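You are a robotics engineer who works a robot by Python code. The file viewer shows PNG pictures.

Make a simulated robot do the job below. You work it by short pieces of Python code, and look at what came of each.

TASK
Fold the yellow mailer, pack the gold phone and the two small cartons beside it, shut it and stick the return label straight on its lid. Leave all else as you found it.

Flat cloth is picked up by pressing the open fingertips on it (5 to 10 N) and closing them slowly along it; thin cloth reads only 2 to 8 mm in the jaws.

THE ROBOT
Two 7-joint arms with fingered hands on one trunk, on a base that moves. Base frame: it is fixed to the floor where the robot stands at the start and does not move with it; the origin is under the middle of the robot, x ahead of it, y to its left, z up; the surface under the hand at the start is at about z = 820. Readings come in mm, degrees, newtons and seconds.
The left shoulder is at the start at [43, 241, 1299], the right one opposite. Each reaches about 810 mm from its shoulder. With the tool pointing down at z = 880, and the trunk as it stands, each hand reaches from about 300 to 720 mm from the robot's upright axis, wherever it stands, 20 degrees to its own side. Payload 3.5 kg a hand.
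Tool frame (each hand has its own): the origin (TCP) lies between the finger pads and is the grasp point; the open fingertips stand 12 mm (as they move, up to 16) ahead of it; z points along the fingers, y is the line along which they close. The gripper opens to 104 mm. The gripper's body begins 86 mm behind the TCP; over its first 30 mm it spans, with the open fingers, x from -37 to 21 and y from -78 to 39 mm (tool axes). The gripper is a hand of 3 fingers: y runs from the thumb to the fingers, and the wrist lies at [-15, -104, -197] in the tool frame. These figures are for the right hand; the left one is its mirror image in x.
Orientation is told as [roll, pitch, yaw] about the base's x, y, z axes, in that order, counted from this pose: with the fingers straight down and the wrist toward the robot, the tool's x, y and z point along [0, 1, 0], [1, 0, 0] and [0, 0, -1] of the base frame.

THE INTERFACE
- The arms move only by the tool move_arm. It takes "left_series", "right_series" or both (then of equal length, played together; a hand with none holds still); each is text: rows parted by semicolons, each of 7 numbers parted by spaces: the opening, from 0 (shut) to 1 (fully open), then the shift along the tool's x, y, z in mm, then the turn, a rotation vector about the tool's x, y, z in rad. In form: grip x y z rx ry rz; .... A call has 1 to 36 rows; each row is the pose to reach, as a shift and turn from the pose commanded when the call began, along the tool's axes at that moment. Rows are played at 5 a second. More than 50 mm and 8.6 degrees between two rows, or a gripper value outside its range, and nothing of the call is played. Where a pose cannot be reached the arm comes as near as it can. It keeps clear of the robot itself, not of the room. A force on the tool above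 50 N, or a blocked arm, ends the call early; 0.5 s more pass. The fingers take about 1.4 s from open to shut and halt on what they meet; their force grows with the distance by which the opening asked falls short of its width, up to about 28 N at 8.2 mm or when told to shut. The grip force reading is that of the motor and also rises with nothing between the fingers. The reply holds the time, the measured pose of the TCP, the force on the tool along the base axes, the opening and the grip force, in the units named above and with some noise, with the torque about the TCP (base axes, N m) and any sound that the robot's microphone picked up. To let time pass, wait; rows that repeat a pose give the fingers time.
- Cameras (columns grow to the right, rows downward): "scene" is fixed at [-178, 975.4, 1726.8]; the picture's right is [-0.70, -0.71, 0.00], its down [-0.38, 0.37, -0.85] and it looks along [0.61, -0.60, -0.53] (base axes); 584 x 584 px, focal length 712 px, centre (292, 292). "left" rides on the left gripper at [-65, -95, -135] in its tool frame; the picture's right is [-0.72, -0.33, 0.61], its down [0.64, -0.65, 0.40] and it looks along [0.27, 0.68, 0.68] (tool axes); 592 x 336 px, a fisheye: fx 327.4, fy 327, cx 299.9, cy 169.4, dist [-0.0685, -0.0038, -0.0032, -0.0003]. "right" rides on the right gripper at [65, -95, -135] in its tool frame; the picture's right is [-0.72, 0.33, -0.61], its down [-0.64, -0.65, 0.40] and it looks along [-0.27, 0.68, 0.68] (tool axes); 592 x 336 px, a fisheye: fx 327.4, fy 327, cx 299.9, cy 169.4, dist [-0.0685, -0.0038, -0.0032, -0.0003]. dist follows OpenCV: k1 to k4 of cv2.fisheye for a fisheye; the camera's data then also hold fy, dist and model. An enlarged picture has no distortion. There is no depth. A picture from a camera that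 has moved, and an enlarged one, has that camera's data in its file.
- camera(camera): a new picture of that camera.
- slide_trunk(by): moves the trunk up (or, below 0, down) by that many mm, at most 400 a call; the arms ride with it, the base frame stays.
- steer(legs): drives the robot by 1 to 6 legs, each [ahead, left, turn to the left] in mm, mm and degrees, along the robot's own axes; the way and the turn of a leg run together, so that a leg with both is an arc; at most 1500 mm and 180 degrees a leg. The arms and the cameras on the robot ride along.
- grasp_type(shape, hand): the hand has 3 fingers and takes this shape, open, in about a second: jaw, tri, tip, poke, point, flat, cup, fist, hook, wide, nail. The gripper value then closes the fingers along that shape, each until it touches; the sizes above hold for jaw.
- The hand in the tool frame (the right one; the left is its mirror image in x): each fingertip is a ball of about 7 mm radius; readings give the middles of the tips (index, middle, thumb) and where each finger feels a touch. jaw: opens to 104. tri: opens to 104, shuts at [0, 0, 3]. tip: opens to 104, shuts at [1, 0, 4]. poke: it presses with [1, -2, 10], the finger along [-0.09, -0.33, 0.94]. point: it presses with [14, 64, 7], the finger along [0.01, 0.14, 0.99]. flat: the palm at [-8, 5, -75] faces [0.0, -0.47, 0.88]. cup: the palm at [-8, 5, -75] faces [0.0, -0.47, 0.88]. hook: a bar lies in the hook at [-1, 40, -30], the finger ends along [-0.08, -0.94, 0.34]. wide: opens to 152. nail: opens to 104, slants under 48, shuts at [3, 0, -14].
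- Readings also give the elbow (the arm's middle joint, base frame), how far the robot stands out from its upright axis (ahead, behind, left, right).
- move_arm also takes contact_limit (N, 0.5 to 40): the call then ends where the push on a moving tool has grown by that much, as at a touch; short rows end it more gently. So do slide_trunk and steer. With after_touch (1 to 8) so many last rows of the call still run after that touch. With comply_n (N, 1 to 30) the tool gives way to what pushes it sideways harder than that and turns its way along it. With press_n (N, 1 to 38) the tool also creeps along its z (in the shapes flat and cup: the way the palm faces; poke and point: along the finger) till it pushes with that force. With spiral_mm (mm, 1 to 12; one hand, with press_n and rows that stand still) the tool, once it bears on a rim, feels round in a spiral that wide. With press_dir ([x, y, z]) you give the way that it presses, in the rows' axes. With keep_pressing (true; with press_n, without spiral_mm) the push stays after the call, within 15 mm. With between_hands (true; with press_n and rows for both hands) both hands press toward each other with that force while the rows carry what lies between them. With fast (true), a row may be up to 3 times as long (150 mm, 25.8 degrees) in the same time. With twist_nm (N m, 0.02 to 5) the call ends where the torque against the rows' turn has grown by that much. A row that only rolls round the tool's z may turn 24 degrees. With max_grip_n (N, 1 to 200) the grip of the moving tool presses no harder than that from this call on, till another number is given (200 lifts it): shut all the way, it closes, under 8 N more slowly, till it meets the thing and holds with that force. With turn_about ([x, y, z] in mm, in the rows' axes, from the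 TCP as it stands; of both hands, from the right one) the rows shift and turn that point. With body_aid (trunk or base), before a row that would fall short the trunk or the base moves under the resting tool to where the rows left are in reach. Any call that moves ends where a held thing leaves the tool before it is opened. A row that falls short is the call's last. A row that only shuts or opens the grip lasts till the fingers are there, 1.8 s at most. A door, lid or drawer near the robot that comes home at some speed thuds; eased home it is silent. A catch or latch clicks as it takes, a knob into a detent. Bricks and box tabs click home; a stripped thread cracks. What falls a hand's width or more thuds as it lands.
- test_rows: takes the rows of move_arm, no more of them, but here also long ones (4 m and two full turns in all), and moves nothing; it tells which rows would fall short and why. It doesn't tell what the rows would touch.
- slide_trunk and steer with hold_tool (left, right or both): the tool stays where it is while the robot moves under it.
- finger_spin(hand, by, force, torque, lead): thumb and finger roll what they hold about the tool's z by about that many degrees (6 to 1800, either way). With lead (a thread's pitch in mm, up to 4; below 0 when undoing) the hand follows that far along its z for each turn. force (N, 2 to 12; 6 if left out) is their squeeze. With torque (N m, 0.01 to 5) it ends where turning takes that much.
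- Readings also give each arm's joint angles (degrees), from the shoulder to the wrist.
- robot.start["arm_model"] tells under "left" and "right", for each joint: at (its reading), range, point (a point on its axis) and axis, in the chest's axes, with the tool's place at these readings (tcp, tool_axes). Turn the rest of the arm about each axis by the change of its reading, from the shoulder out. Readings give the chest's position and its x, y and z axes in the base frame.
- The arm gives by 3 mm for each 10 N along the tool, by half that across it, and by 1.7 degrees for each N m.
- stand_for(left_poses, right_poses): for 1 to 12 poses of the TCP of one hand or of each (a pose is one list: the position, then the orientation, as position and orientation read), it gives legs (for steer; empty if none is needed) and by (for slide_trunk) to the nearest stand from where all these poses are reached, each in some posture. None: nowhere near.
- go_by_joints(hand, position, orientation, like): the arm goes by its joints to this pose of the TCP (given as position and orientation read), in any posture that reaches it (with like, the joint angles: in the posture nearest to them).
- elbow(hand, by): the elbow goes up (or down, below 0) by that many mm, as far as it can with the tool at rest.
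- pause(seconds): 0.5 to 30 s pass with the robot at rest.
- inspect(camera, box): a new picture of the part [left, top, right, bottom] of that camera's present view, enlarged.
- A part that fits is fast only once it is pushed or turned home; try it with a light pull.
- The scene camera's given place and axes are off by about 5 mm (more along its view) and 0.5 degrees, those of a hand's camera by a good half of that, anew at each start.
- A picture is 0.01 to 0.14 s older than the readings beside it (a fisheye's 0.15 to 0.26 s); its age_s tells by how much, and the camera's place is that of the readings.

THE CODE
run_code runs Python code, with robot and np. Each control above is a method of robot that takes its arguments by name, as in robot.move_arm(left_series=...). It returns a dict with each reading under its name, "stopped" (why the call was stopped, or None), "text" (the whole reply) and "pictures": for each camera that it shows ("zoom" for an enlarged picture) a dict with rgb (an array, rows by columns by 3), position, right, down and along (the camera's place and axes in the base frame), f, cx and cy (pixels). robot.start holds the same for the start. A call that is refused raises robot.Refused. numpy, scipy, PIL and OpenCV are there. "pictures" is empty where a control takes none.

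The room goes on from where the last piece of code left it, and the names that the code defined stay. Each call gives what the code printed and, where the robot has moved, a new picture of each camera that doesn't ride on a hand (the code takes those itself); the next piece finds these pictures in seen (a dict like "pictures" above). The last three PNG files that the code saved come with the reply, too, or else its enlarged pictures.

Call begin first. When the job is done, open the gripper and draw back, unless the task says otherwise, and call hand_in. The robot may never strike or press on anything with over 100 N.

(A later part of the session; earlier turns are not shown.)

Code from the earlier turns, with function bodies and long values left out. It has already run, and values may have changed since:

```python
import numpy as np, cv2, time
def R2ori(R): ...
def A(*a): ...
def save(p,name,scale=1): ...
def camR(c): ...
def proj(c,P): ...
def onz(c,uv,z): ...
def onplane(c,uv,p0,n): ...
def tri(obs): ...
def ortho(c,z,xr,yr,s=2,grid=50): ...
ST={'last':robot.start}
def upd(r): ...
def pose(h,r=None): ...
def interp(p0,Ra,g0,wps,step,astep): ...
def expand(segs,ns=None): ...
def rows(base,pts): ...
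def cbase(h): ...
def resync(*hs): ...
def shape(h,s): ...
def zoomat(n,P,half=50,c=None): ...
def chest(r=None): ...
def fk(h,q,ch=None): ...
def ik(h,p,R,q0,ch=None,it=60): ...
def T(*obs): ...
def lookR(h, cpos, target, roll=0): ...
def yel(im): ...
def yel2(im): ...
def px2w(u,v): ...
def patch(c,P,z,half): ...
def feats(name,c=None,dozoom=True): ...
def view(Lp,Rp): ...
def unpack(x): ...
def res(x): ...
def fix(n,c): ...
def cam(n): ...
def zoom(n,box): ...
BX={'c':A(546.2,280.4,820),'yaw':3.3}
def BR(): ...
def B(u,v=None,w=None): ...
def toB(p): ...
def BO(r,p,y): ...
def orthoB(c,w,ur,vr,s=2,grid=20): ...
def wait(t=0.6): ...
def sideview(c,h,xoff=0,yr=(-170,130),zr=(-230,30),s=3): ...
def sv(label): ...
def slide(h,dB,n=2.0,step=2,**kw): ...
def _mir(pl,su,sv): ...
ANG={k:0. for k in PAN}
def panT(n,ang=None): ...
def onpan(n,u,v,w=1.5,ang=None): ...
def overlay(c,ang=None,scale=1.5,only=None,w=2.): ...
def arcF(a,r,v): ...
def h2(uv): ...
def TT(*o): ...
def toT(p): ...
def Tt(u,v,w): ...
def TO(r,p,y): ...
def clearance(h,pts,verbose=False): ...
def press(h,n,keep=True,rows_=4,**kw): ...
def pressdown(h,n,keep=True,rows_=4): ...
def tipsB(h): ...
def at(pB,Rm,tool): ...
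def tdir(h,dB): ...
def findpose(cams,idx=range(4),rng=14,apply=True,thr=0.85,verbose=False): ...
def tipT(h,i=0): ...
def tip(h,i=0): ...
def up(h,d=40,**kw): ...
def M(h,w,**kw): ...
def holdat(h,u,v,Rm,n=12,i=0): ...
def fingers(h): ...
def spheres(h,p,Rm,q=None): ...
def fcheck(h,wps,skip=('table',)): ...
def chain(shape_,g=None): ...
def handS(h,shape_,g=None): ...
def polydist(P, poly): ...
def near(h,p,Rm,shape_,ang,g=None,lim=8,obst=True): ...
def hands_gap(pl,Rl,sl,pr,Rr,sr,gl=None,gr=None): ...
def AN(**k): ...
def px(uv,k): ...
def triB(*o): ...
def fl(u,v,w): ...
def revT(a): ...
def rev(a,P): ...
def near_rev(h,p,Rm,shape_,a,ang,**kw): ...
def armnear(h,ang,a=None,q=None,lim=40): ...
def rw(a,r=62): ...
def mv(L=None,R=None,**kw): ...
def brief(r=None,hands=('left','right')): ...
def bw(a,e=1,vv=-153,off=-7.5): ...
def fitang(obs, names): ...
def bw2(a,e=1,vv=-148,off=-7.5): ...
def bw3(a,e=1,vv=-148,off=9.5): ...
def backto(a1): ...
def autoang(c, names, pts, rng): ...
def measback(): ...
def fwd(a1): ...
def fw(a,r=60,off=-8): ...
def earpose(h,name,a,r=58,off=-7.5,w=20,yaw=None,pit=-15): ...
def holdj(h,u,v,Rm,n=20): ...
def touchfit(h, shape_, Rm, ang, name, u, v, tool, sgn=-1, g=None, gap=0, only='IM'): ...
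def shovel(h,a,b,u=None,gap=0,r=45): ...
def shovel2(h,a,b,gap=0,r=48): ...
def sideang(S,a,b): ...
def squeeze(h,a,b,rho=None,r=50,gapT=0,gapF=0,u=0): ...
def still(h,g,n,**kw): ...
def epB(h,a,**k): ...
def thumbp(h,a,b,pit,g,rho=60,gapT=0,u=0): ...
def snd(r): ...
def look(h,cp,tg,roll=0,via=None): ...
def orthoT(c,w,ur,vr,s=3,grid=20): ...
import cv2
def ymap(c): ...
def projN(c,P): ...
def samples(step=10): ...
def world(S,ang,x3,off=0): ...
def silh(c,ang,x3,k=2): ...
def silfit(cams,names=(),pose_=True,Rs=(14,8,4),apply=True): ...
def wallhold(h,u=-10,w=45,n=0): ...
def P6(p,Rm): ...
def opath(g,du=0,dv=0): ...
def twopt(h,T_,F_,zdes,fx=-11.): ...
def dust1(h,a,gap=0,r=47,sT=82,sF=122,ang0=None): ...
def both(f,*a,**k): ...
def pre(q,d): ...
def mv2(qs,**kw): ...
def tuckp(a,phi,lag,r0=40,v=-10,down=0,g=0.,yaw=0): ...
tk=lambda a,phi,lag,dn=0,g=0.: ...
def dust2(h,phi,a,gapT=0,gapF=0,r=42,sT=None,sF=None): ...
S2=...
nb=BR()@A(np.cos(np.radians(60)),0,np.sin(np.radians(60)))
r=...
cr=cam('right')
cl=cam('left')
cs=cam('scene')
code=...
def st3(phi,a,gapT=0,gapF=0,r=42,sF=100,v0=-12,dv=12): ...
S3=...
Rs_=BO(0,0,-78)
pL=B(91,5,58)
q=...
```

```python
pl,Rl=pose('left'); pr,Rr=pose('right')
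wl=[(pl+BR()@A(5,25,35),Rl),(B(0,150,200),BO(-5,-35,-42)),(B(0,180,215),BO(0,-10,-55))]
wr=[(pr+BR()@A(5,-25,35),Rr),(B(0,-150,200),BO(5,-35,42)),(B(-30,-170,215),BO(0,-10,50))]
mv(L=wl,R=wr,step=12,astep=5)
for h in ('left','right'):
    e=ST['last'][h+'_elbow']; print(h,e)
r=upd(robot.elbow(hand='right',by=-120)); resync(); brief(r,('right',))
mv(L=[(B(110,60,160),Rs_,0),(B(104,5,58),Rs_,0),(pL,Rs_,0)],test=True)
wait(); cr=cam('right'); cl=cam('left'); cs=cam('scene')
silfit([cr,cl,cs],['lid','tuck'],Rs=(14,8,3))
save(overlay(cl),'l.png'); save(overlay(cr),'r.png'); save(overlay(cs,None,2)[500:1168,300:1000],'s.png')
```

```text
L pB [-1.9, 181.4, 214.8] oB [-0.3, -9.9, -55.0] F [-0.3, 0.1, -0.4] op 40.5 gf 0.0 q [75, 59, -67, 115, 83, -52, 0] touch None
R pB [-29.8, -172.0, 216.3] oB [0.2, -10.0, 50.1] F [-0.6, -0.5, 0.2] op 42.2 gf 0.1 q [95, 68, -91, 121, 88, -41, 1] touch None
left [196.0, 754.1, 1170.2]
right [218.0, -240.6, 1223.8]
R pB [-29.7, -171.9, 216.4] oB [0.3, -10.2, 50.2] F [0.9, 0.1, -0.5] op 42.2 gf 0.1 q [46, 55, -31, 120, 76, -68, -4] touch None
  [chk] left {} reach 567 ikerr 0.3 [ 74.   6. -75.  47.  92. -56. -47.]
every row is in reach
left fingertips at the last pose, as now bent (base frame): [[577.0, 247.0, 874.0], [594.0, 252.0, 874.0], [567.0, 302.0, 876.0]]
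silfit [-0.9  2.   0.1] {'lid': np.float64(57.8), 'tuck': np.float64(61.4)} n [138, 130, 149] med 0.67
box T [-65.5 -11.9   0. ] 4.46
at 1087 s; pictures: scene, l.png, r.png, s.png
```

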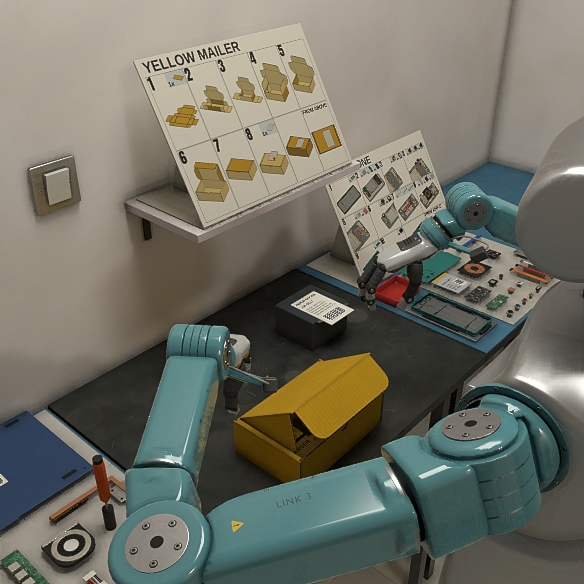

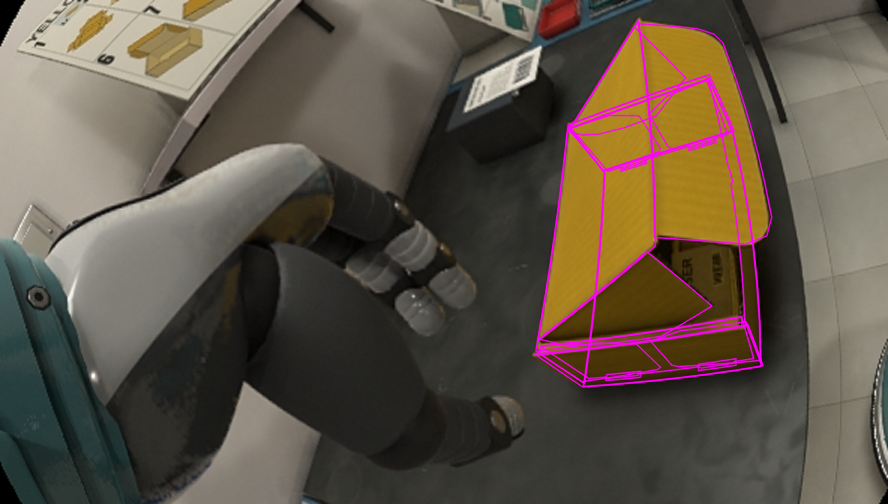

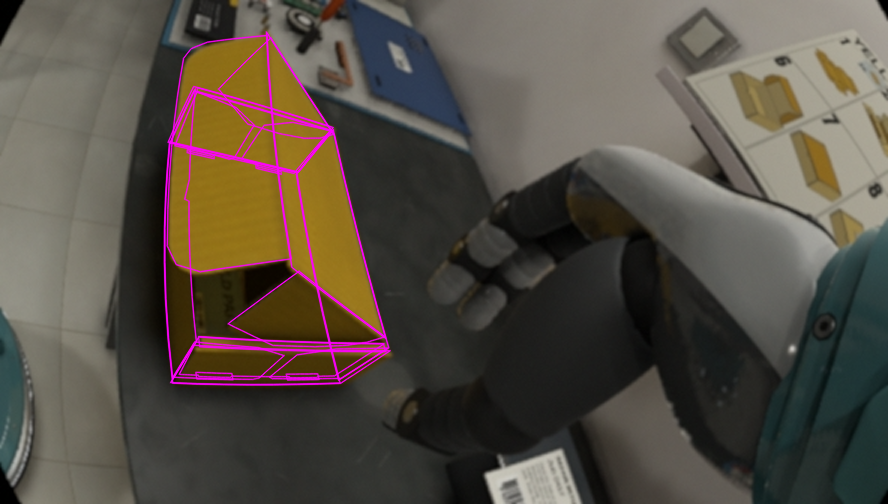

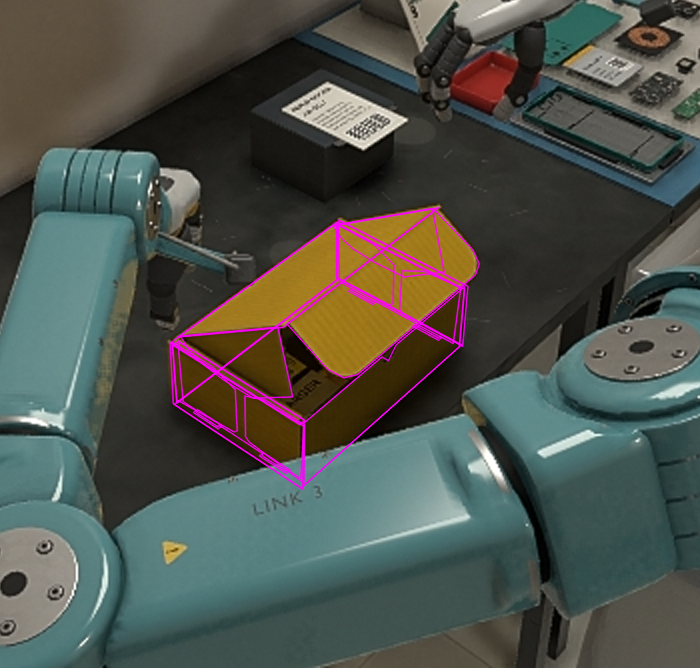

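```python
pL=B(91,5,58)
mv(L=[(B(110,60,160),Rs_,0),(B(105,5,58),Rs_,0)],step=14,max_grip_n=200)
r=mv(L=[(B(92,5,58),Rs_,0)],step=3,contact_limit=2.5); print(tipsB('left'))
q=st3(55,61,10,12)
mv(R=[pre(q,60)],step=14); wait(1)
r=mv(R=[q[:3]],step=8,contact_limit=2.5); assert not r['stopped']
for t in [(55,63,2,6),(56,72,0,4),(56,82,0,3),(56,92,0,2)]:
    r=mv(R=[st3(*t)[:3]],step=3,astep=3,hold=1)
r=wait(); brief(r); cr=cam('right'); cl=cam('left'); cs=cam('scene'); ANG.update(tuck=88)
silfit([cr,cl,cs],['lid','tuck'],Rs=(14,8,3),apply=False)
save(overlay(cl),'l.png'); save(overlay(cr),'r.png'); print(tipsB('right'))
```

```text
L pB [106.4, 7.0, 57.7] oB [0.4, 0.4, -78.0] F [0.7, 0.4, -0.6] op 0.3 gf 28.3 q [74, 2, -71, 38, 91, -58, -53] touch None
L pB [94.6, 6.3, 57.9] oB [0.3, 0.3, -77.9] F [0.3, 0.3, 0.0] op 0.3 gf 27.9 q [74, 6, -75, 47, 91, -56, -47] touch None
[[ 89.4   1.5  54.1]
 [105.    6.4  54.8]
 [ 95.6   6.9  56.9]]
R pB [-35.9, -8.1, 212.0] oB [3.4, 3.3, 8.3] F [-0.3, 0.2, -0.1] op 80.3 gf 0.1 q [67, 18, -58, 117, 39, -106, 64] touch None
R pB [-40.4, -5.8, 153.4] oB [3.5, 3.3, 8.7] F [-0.5, -0.6, 0.1] op 80.3 gf 0.0 q [60, 20, -62, 117, 32, -99, 64] touch None
R pB [-40.8, -4.2, 146.6] oB [3.2, 1.0, 9.3] F [-0.3, 0.2, -0.2] op 75.2 gf 0.0 q [59, 21, -64, 118, 29, -98, 64] touch None
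R pB [-41.9, -4.1, 139.6] oB [2.5, -4.0, 9.9] F [0.3, -0.4, 1.3] op 68.3 gf 0.0 q [58, 22, -67, 121, 23, -95, 66] touch [None, None, [-0.8, -39.1, 8.9]]
R pB [-39.4, -2.9, 135.4] oB [2.1, -8.4, 10.6] F [-0.4, 0.1, 1.0] op 63.8 gf 0.0 q [57, 24, -70, 123, 17, -92, 67] touch [None, None, [-1.1, -36.0, 8.1]]
R pB [-37.6, -6.1, 133.1] oB [1.5, -12.7, 11.1] F [-0.7, -0.4, 1.3] op 59.9 gf 0.1 q [55, 25, -72, 124, 11, -90, 68] touch [None, None, [-1.0, -33.8, 8.2]]
L pB [94.6, 5.9, 57.3] oB [0.3, 0.3, -77.9] F [0.75, 0.22, -0.15] op 0.3 gf 28.2 q [74, 6, -75, 47, 91, -56, -47] touch [[-14.6, 11.1, -12.0], None, None]
R pB [-37.9, -5.9, 133.1] oB [1.5, -12.6, 11.2] F [-0.28, 0.22, 1.47] op 60.7 gf 0.1 q [55, 25, -72, 124, 11, -90, 68] touch [None, None, [-0.9, -35.2, 8.0]]
silfit [4.1 0.2 0.2] {'lid': np.float64(57.2), 'tuck': np.float64(81.6)} n [45, 35, 80] med 1.13
[[ -3.6   7.4 137.3]
 [  0.4  -9.6 136.7]
 [-74.8 -12.7 121.2]]
at 1105 s; pictures: scene, l.png, r.png
```

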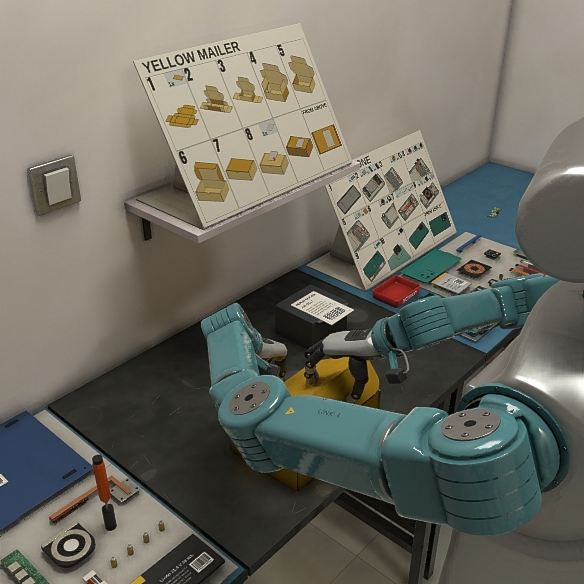

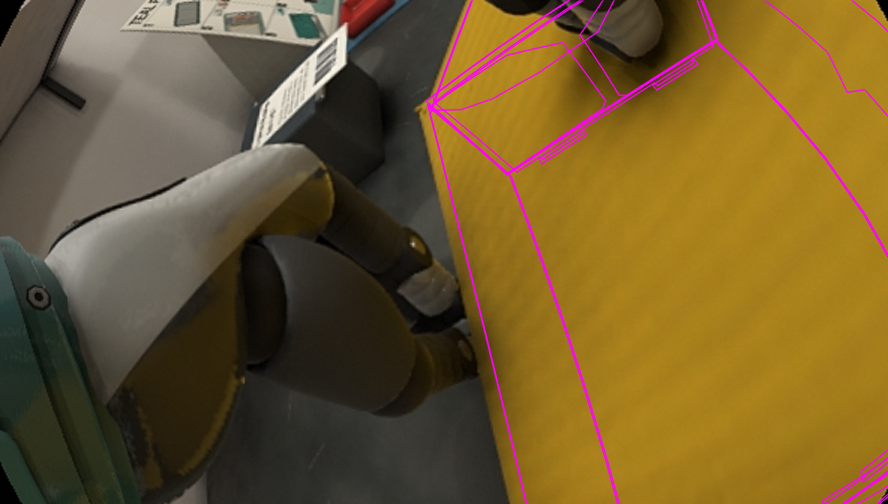

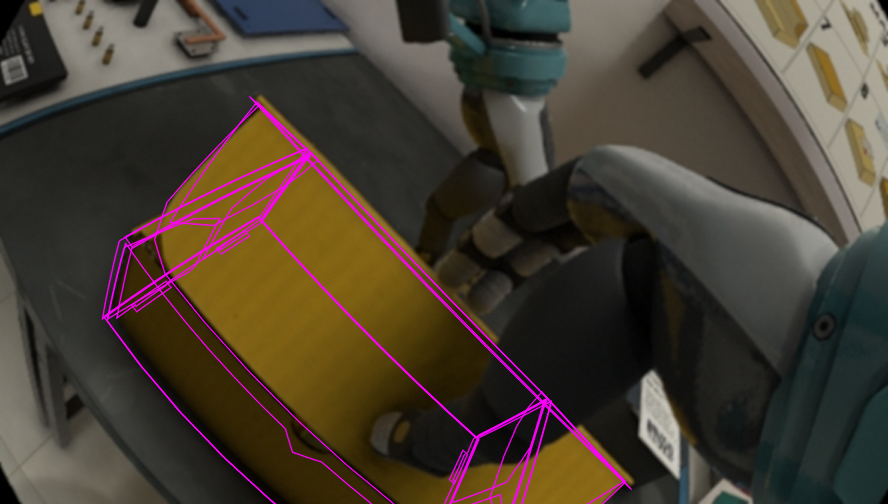

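```python
BX['c']=B(4.5,0,0)
for t in [(56,94,0,2),(57,102,0,1),(57,109,0,1),(58,115,0,0)]:
    r=mv(R=[st3(*t)[:3]],step=3,astep=3,hold=1)
r=wait(); brief(r); cr=cam('right'); cl=cam('left'); cs=cam('scene'); ANG.update(tuck=108,lid=59)
silfit([cr,cl,cs],['lid','tuck'],Rs=(14,8,3),apply=False)
save(overlay(cr),'r.png'); print(tipsB('right')); save(zoomat('right',B(-70,70,80),50),'z.png'); save(cr,'r0.png',1.5)
```

```text
R pB [-37.9, -5.0, 131.3] oB [1.4, -13.2, 11.1] F [-2.4, -1.5, 1.2] op 59.3 gf 4.9 q [55, 25, -72, 124, 10, -89, 68] touch [[6.8, 29.3, 8.5], None, [-1.4, -35.0, 8.0]]
R pB [-38.6, -3.1, 127.7] oB [0.7, -17.4, 12.6] F [-2.9, 0.2, 2.3] op 56.2 gf 0.2 q [54, 26, -74, 125, 4, -86, 68] touch [None, None, [-1.2, -35.4, 7.7]]
R pB [-35.7, -3.6, 126.8] oB [0.3, -20.8, 13.5] F [-3.0, -0.9, 1.9] op 50.1 gf 1.6 q [53, 27, -76, 125, -1, -84, 69] touch [[5.7, 23.5, 7.9], None, [-0.7, -32.6, 6.7]]
R pB [-34.8, -3.4, 122.8] oB [-0.7, -24.1, 14.7] F [-2.6, -1.6, 2.8] op 46.9 gf 3.3 q [51, 28, -77, 125, -6, -82, 70] touch [[6.2, 23.2, 6.9], None, [-1.7, -29.1, 6.2]]
L pB [90.1, 5.9, 57.4] oB [0.3, 0.3, -77.9] F [1.74, 0.42, 0.27] op 0.3 gf 28.3 q [74, 6, -75, 47, 91, -56, -47] touch [[-14.1, 11.1, -11.8], None, None]
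R pB [-34.4, -3.5, 122.3] oB [-0.7, -24.0, 14.5] F [-2.63, -0.44, 2.84] op 49.0 gf 4.5 q [51, 28, -77, 125, -6, -82, 70] touch [[7.6, 23.7, 7.5], None, [-0.8, -30.5, 7.3]]
silfit [ 2.6 -1.1 -1.2] {'lid': np.float64(61.5), 'tuck': np.float64(107.6)} n [51, 25, 54] med 0.91
[[ -8.7   9.3 130.2]
 [ -3.8  -6.7 131.2]
 [-64.1 -10.4 105.3]]
at 1110 s; pictures: scene, r.png, z.png, r0.png
```

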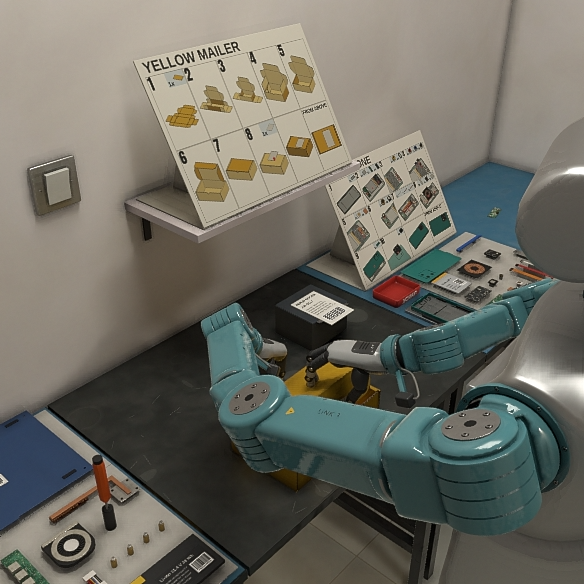

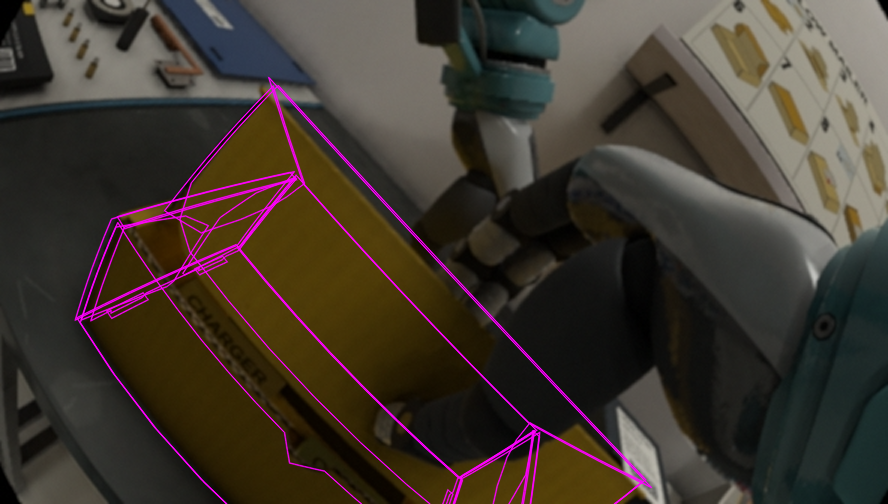

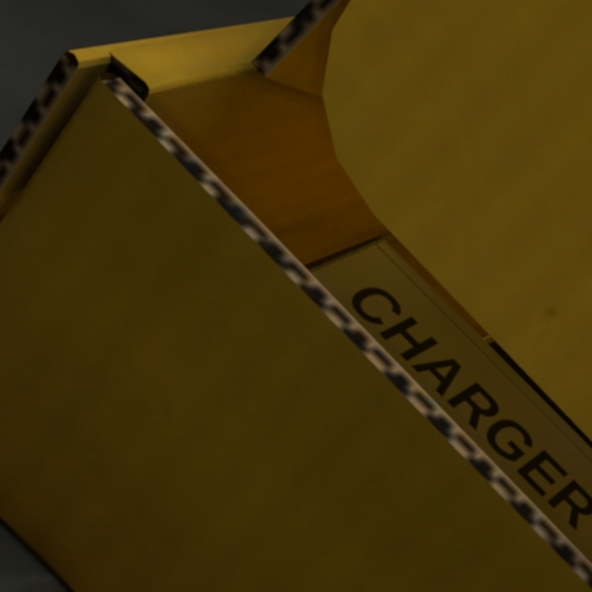

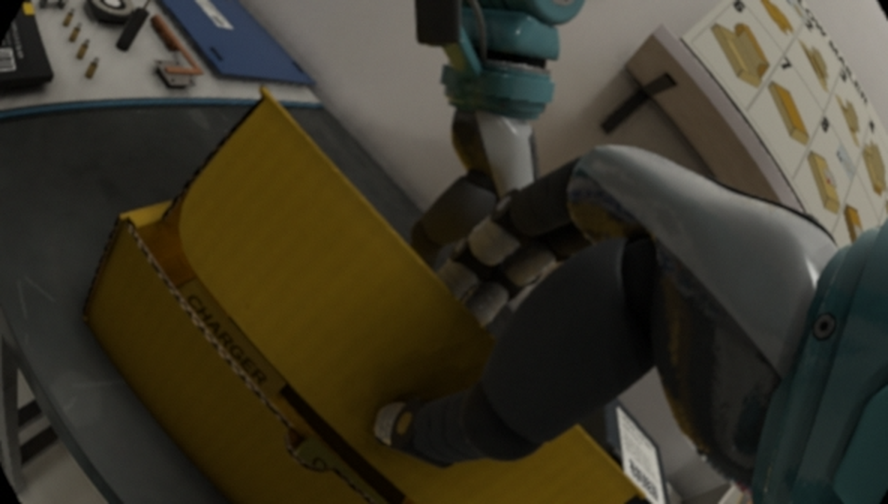

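```python
for t in [(62,113,0,0,40),(66,110,0,0,36),(70,106,0,0,31),(73,103,0,0,26)]:
    r=mv(R=[st3(*t)[:3]],step=3,astep=3,hold=1)
    if np.linalg.norm(r['right_contact_force'])>10: break
r=wait(); brief(r); cr=cam('right'); print(tipsB('right')); save(zoomat('right',B(-70,70,80),50),'z.png'); save(cr,'r0.png',1.5)
```

```text
R pB [-37.2, -5.5, 116.9] oB [-0.7, -25.5, 14.9] F [-2.0, -1.1, 2.3] op 47.2 gf 4.0 q [51, 29, -79, 125, -9, -80, 71] touch [[6.7, 25.0, 7.6], None, [-0.9, -29.4, 6.8]]
R pB [-40.7, -3.9, 111.2] oB [-0.9, -25.1, 14.9] F [-0.1, -0.4, 3.2] op 46.7 gf 1.7 q [50, 29, -79, 125, -10, -80, 71] touch [[5.7, 25.1, 7.5], [-7.2, 26.3, 10.7], [-1.2, -28.9, 6.5]]
R pB [-43.9, -3.2, 106.6] oB [-0.7, -23.9, 14.7] F [-0.1, -0.8, 3.2] op 47.2 gf 0.1 q [50, 29, -79, 125, -9, -81, 71] touch [[6.0, 26.5, 8.3], [-5.5, 27.6, 11.6], None]
R pB [-45.9, -4.4, 102.5] oB [-0.5, -21.6, 14.6] F [0.9, 1.2, 2.0] op 45.7 gf 0.2 q [50, 28, -79, 125, -6, -82, 70] touch [[6.4, 26.6, 9.1], [-7.0, 28.7, 12.4], None]
L pB [90.2, 5.9, 57.3] oB [0.3, 0.3, -77.9] F [1.15, 0.21, 0.15] op 0.3 gf 28.2 q [74, 6, -75, 47, 91, -56, -47] touch [[-14.5, 10.6, -11.7], None, None]
R pB [-45.9, -4.5, 102.4] oB [-0.6, -21.6, 14.6] F [0.71, 0.21, 1.8] op 46.7 gf 0.0 q [50, 28, -79, 125, -6, -82, 70] touch [[6.4, 25.9, 7.5], [-5.8, 28.6, 12.0], None]
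[[-18.9   9.2 110.8]
 [-14.7  -8.2 109.9]
 [-73.3 -11.7  88.9]]
at 1115 s; pictures: scene, z.png, r0.png
```

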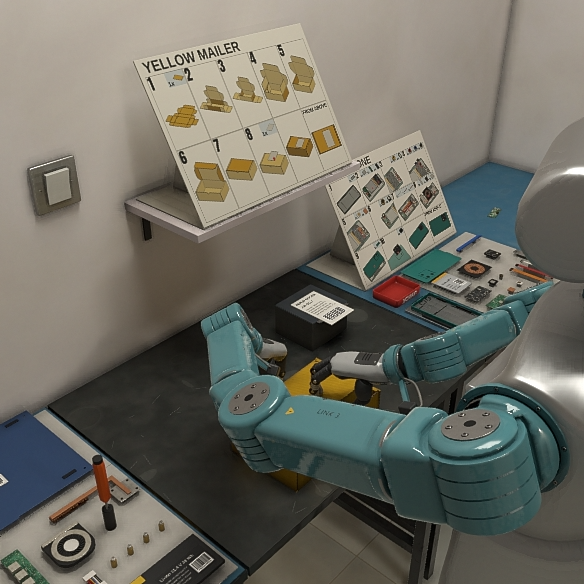

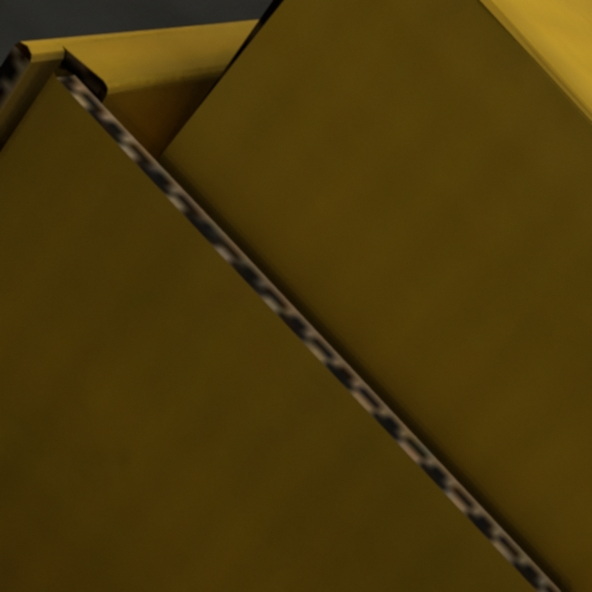

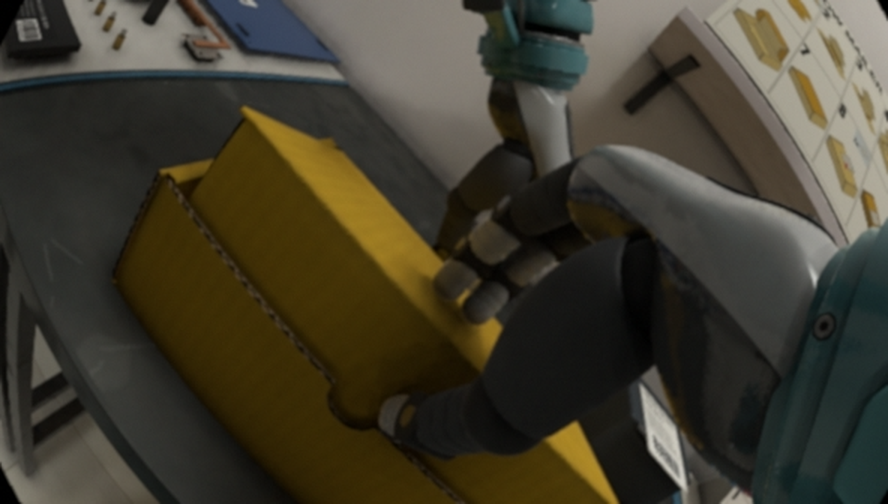

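```python
p,Rm=pose('right')
r=mv(R=[(p+BR()@A(-24,0,4),Rm)],step=4); print(tipsB('right'))
p,Rm=pose('right'); w=tipsB('right')[:2,2].min()
for tgt in (104,96,89,84,81):
    r=mv(R=[(p+A(0,0,tgt-w),Rm)],step=3,contact_limit=8); r=wait(); brief(r,('right',)); print(tipsB('right')[:2],snd(r))
    if r['right_mean force'][2]>8: break
cr=cam('right'); save(zoomat('right',B(-70,70,80),50),'z.png'); save(cr,'r0.png',1.5)
```

```text
R pB [-67.1, -3.1, 105.4] oB [-1.0, -21.9, 14.8] F [0.4, 0.6, 1.3] op 44.5 gf 0.1 q [49, 28, -81, 129, -8, -86, 71] touch [[5.2, 24.4, 9.7], [-6.4, 28.0, 12.0], None]
[[-41.1  10.9 112. ]
 [-36.9  -6.3 112.8]
 [-94.4 -10.4  91.8]]
R pB [-66.9, -1.5, 94.2] oB [-1.0, -21.9, 14.8] F [0.5, -0.9, 2.8] op 45.9 gf 0.0 q [48, 28, -81, 127, -10, -84, 72] touch [None, [-7.5, 28.4, 11.0], None]
R pB [-66.8, -1.5, 94.2] oB [-1.0, -21.9, 14.8] F [-0.12, -0.57, 2.03] op 45.1 gf 0.1 q [48, 28, -81, 127, -10, -84, 72] touch [None, [-7.6, 28.5, 13.2], None]
[[-39.6  11.2 101.4]
 [-35.1  -4.4 102. ]] []
R pB [-66.2, -3.2, 89.4] oB [-0.9, -22.1, 14.8] F [0.2, 0.1, 4.0] op 45.1 gf 0.0 q [48, 28, -81, 126, -11, -83, 72] touch [[7.1, 27.8, 9.8], [-6.6, 29.4, 12.6], None]
R pB [-65.5, -2.8, 88.6] oB [-1.4, -22.1, 14.8] F [0.47, 0.59, 3.34] op 45.3 gf 0.0 q [48, 28, -82, 126, -11, -83, 72] touch [None, [-7.0, 29.0, 11.7], None]
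[[-39.1  10.   96.8]
 [-33.9  -5.8  96.2]] []
R pB [-65.8, -2.5, 82.1] oB [-1.3, -22.2, 14.8] F [0.1, -0.5, 2.8] op 44.3 gf 0.1 q [47, 28, -82, 125, -12, -82, 72] touch [None, [-6.3, 27.5, 12.5], None]
R pB [-64.7, -3.0, 79.6] oB [-1.3, -22.1, 14.7] F [0.08, -1.0, 3.19] op 44.4 gf 0.1 q [47, 28, -82, 125, -12, -82, 72] touch [None, [-6.0, 28.6, 11.8], None]
[[-37.8  10.1  86.8]
 [-33.5  -6.   86.3]] []
R pB [-65.6, -2.3, 75.5] oB [-1.2, -22.1, 14.7] F [0.5, 1.2, 2.2] op 44.5 gf 0.1 q [46, 28, -82, 124, -13, -81, 73] touch [[9.4, 29.7, 11.3], [-7.2, 28.9, 12.0], None]
R pB [-65.7, -2.3, 75.3] oB [-1.2, -22.1, 14.7] F [-0.2, 0.2, 2.44] op 46.1 gf 0.1 q [46, 28, -82, 124, -13, -81, 73] touch [None, [-7.8, 29.1, 12.5], None]
[[-38.8  10.7  84.2]
 [-34.4  -5.3  82. ]] []
R pB [-65.7, -3.8, 74.5] oB [-1.3, -22.1, 14.7] F [-0.3, -0.6, 3.1] op 45.3 gf 0.0 q [46, 28, -82, 124, -13, -81, 73] touch [None, [-5.6, 28.6, 11.4], None]
R pB [-65.7, -3.7, 74.1] oB [-1.2, -22.1, 14.7] F [0.38, -0.14, 2.55] op 45.6 gf 0.1 q [46, 28, -82, 124, -13, -81, 73] touch [None, [-6.6, 28.7, 12.1], None]
[[-38.8   9.3  83. ]
 [-34.5  -6.7  80.8]] []
at 1125 s; pictures: scene, z.png, r0.png
```

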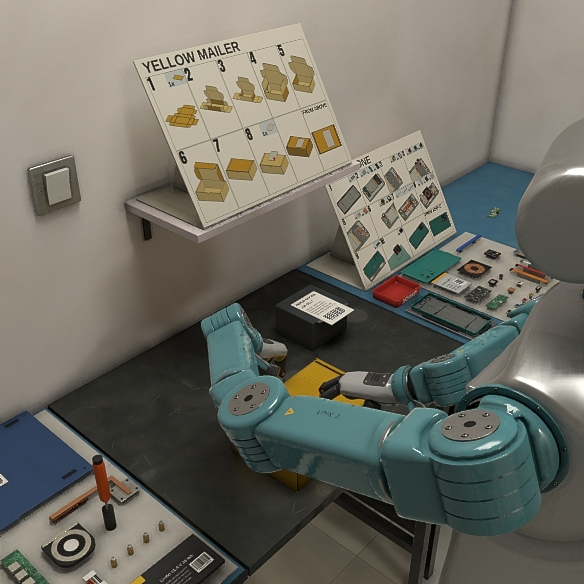

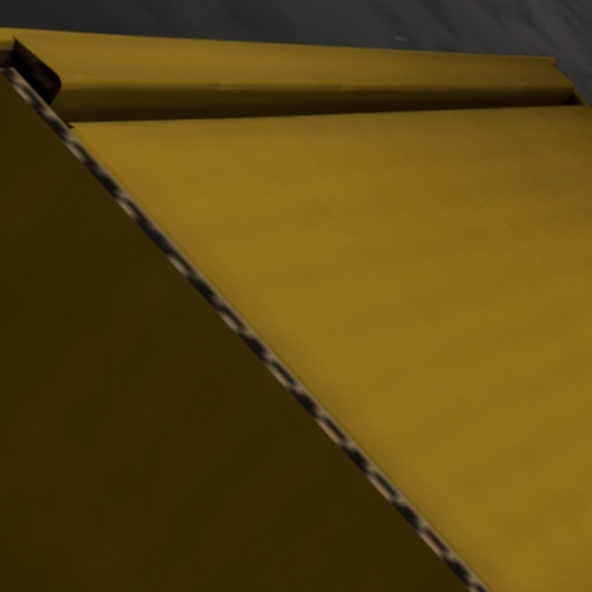

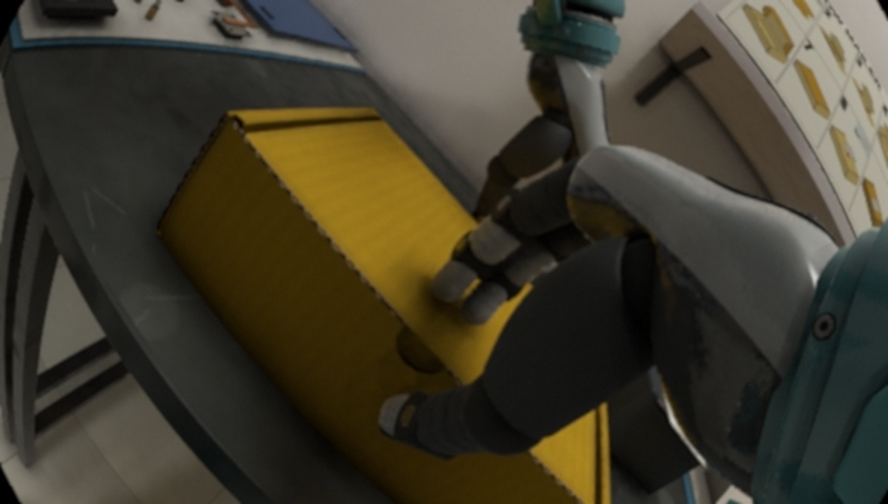

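```python
r=wait(4); brief(r,('right',))
up('right',10,step=2); r=wait(2); brief(r,('right',)); print(snd(r))
save(zoomat('right',B(-70,70,75),50),'z.png')
p,Rm=pose('left'); mv(L=[(p+BR()@A(14,0,0),Rm),(p+BR()@A(14,20,90),Rm),(B(-20,200,190),BO(0,0,-60))],step=14)
up('right',40); r=wait(5)
save(zoomat('right',B(-70,70,75),50),'z2.png'); save(zoomat('left',B(-20,60,75),120),'z3.png')
```

```text
R pB [-67.1, -3.6, 73.2] oB [-1.3, -22.1, 14.7] F [-0.19, 0.16, 1.06] op 45.7 gf 0.0 q [46, 28, -82, 124, -13, -81, 73] touch [None, [-7.0, 28.6, 12.2], None]
R pB [-65.2, -2.8, 82.5] oB [-1.3, -22.1, 14.7] F [0.18, 0.09, -0.01] op 45.9 gf 0.1 q [47, 28, -82, 125, -12, -82, 73] touch None
[]
L pB [-20.2, 201.2, 191.0] oB [0.3, 0.2, -59.9] F [0.1, -0.5, 0.1] op 0.3 gf 28.0 q [78, 58, -72, 113, 86, -60, -6] touch None
at 1143 s; pictures: scene, z.png, z2.png, z3.png
```

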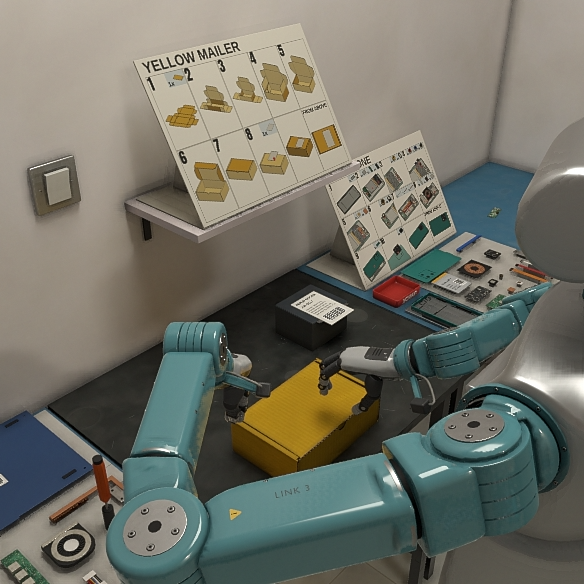

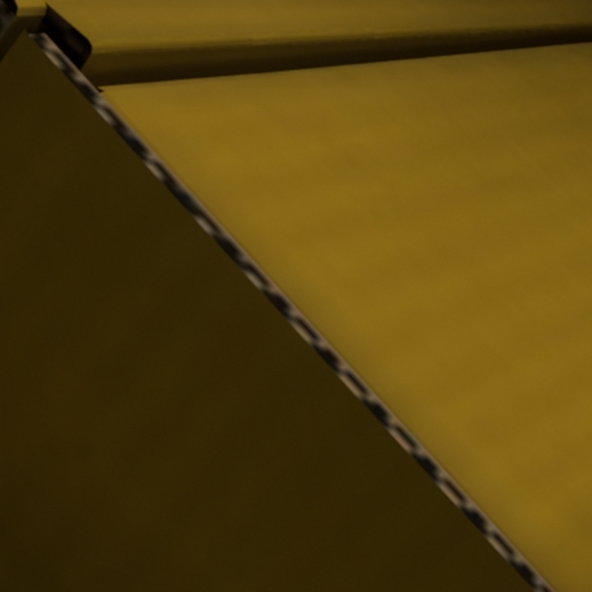

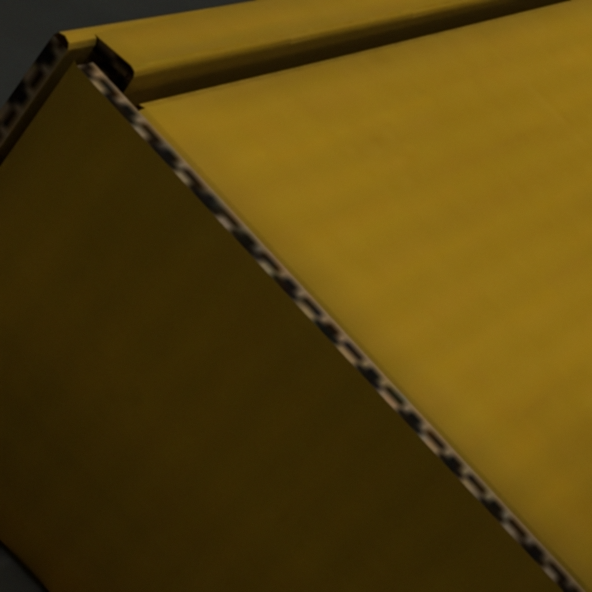

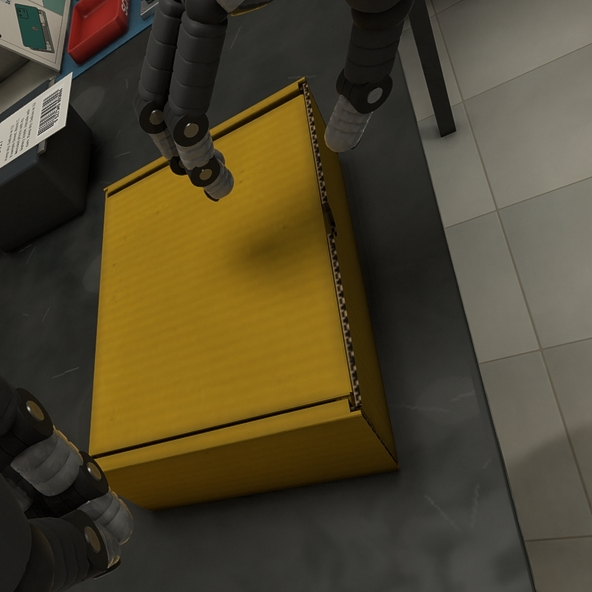

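```python
ANG.update(lid=91.5,tuck=90)
mv(R=[(B(-40,-120,170),BO(0,-10,35),.5),(Tt(-20,-300,170),TO(0,-10,15),.5)],step=16)
wait(); cr=cam('right'); save(cr,'r.png',1.5)
save(zoom('scene',[245,90,350,195]),'z.png'); save(zoomat('right',Tt(135,-270,70),95),'z2.png')
```

```text
R pB [36.5, -288.0, 170.3] oB [-0.1, -10.0, 14.0] F [-0.7, 0.1, 1.0] op 50.2 gf 0.0 q [65, 69, -64, 112, 54, -49, 34] touch None
at 1149 s; pictures: scene, r.png, z.png, z2.png
```

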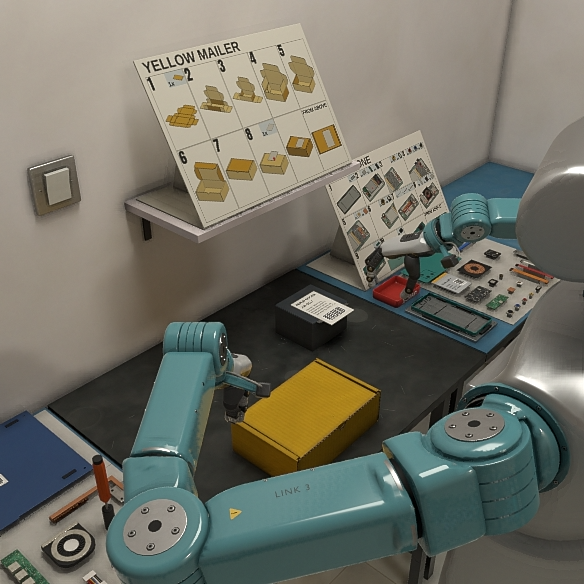

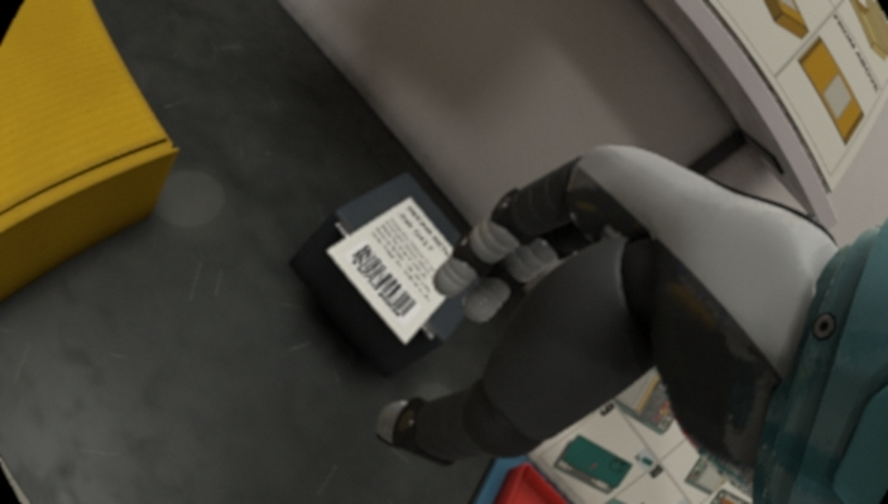

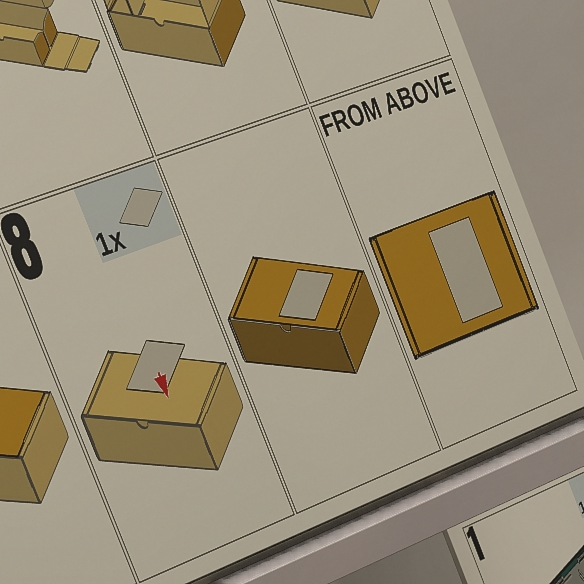

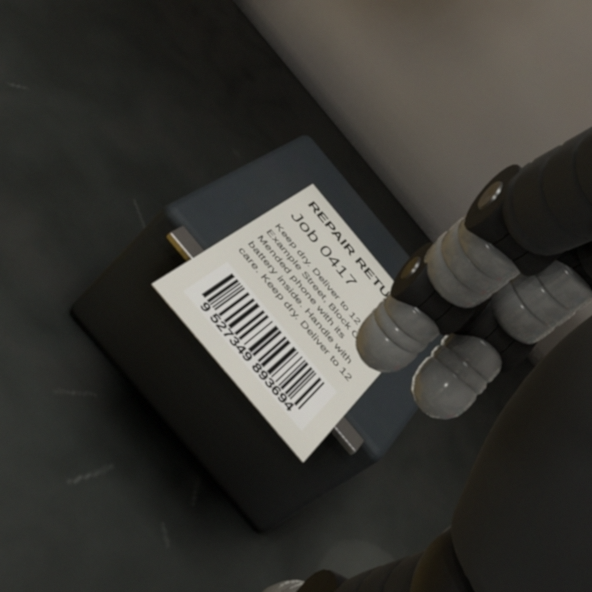

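```python
z=zoom('scene',[305,118,347,160]); save(z,'z.png',1.5)
zr=zoomat('right',Tt(135,-270,70),95); zs=zoomat('scene',Tt(135,-270,70),95)
mv(R=[(Tt(0,-400,130),TO(10,-15,35),.5)],step=16); wait(); zr3=zoomat('right',Tt(135,-270,70),95)
save(np.hstack([orthoT(c,73.5,(50,200),(-330,-215),3.6,10) for c in (zr,zr3,zs)]),'o.png'); save(zoomat('right',Tt(90,-300,70),45),'z2.png')
```

```text
R pB [52.9, -388.3, 130.6] oB [10.1, -14.8, 33.7] F [0.0, -0.7, 0.3] op 50.2 gf 0.0 q [58, 65, -57, 68, 124, -51, -53] touch None
at 1151 s; pictures: scene, z.png, o.png, z2.png
```

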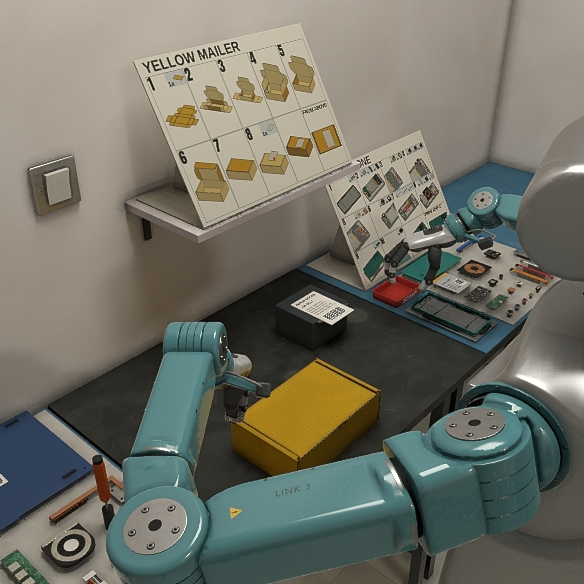

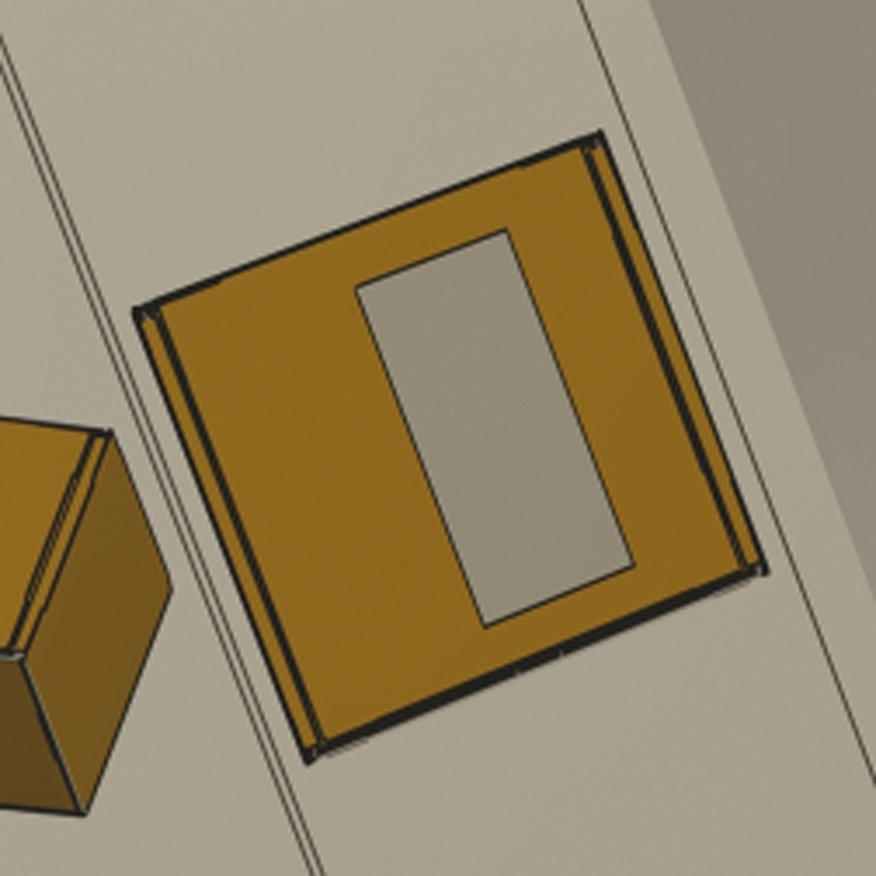

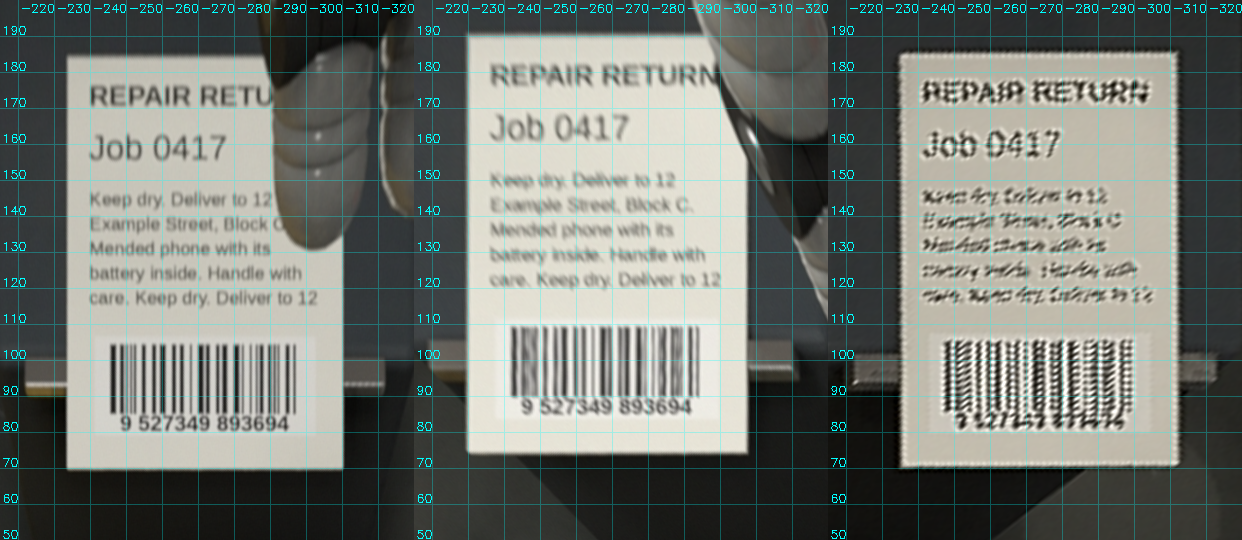

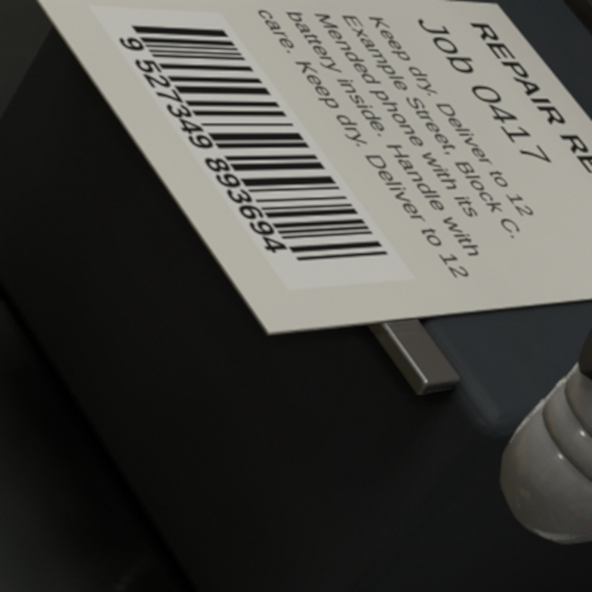

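```python
Hh=cv2.getPerspectiveTransform(np.float32([(134,309),(602,131),(768,574),(307,764)]),np.float32([(76.5,118),(76.5,-118),(-76.5,-118),(-76.5,118)]))
LT=cv2.perspectiveTransform(np.float32([[(356,289),(507,229),(634,565),(485,627)]]),Hh)[0]; print(LT.round(1),LT.mean(0))
def opix(c,u,v,w=73.5): return (c,proj(c,Tt(u,v,w)))
for o in ([opix(zr,69.7,-233.6),opix(zr3,74.4,-230),opix(zs,70.8,-235)],[opix(zr,69.7,-310.3),opix(zr3,74.2,-307.6),opix(zs,71,-312.6)],[opix(zr,184.4,-233.6),opix(zr3,190.3,-230),opix(zs,185,-235)]):
    P,e=tri(o); print(toT(P).round(1),e)
Rk=TO(0,-62,0); pk=at(toB(Tt(80,-271,76)),Rk,(0,0,3.5))
print(near('right',pk,Rk,'jaw',ANG,g=.22,lim=25),toT(pk+Rk@A(-15,-104,-197)),toT(pk+Rk@A(65,-95,-135)))
print(robot.stand_for(right_poses=[P6(pk,Rk),P6(pk+A(-50,0,30),Rk),P6(pk+A(-30,0,100),TO(0,-80,0))])['text'])
print(robot.stand_for(right_poses=[P6(B(-50,-20,95),BO(0,-80,0)),P6(B(-50,-20,160),BO(0,-80,0)),P6(B(-100,-20,95),BO(0,-80,0))])['text'])
```

```text
[[ 57.4  18.4]
 [ 58.  -58.6]
 [-57.3 -58.9]
 [-57.7  17.9]] [  0.09553623 -20.27414   ]
[  69.8 -233.6   75.2] [1.3, 1.7, 0.4]
[  69.3 -310.1   75.7] [1.3, 1.5, 0.2]
[ 183.8 -233.7   75.2] [1.1, 1.6, 0.5]
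{'I2t:dispenser': 8, 'T2:label': 1} [-145.8560349  -286.           78.30249868] [ -86.88804008 -206.           57.14179012]
legs: []
by: -100.0
legs: []
by: 0.0
at 1151 s; pictures: scene
```

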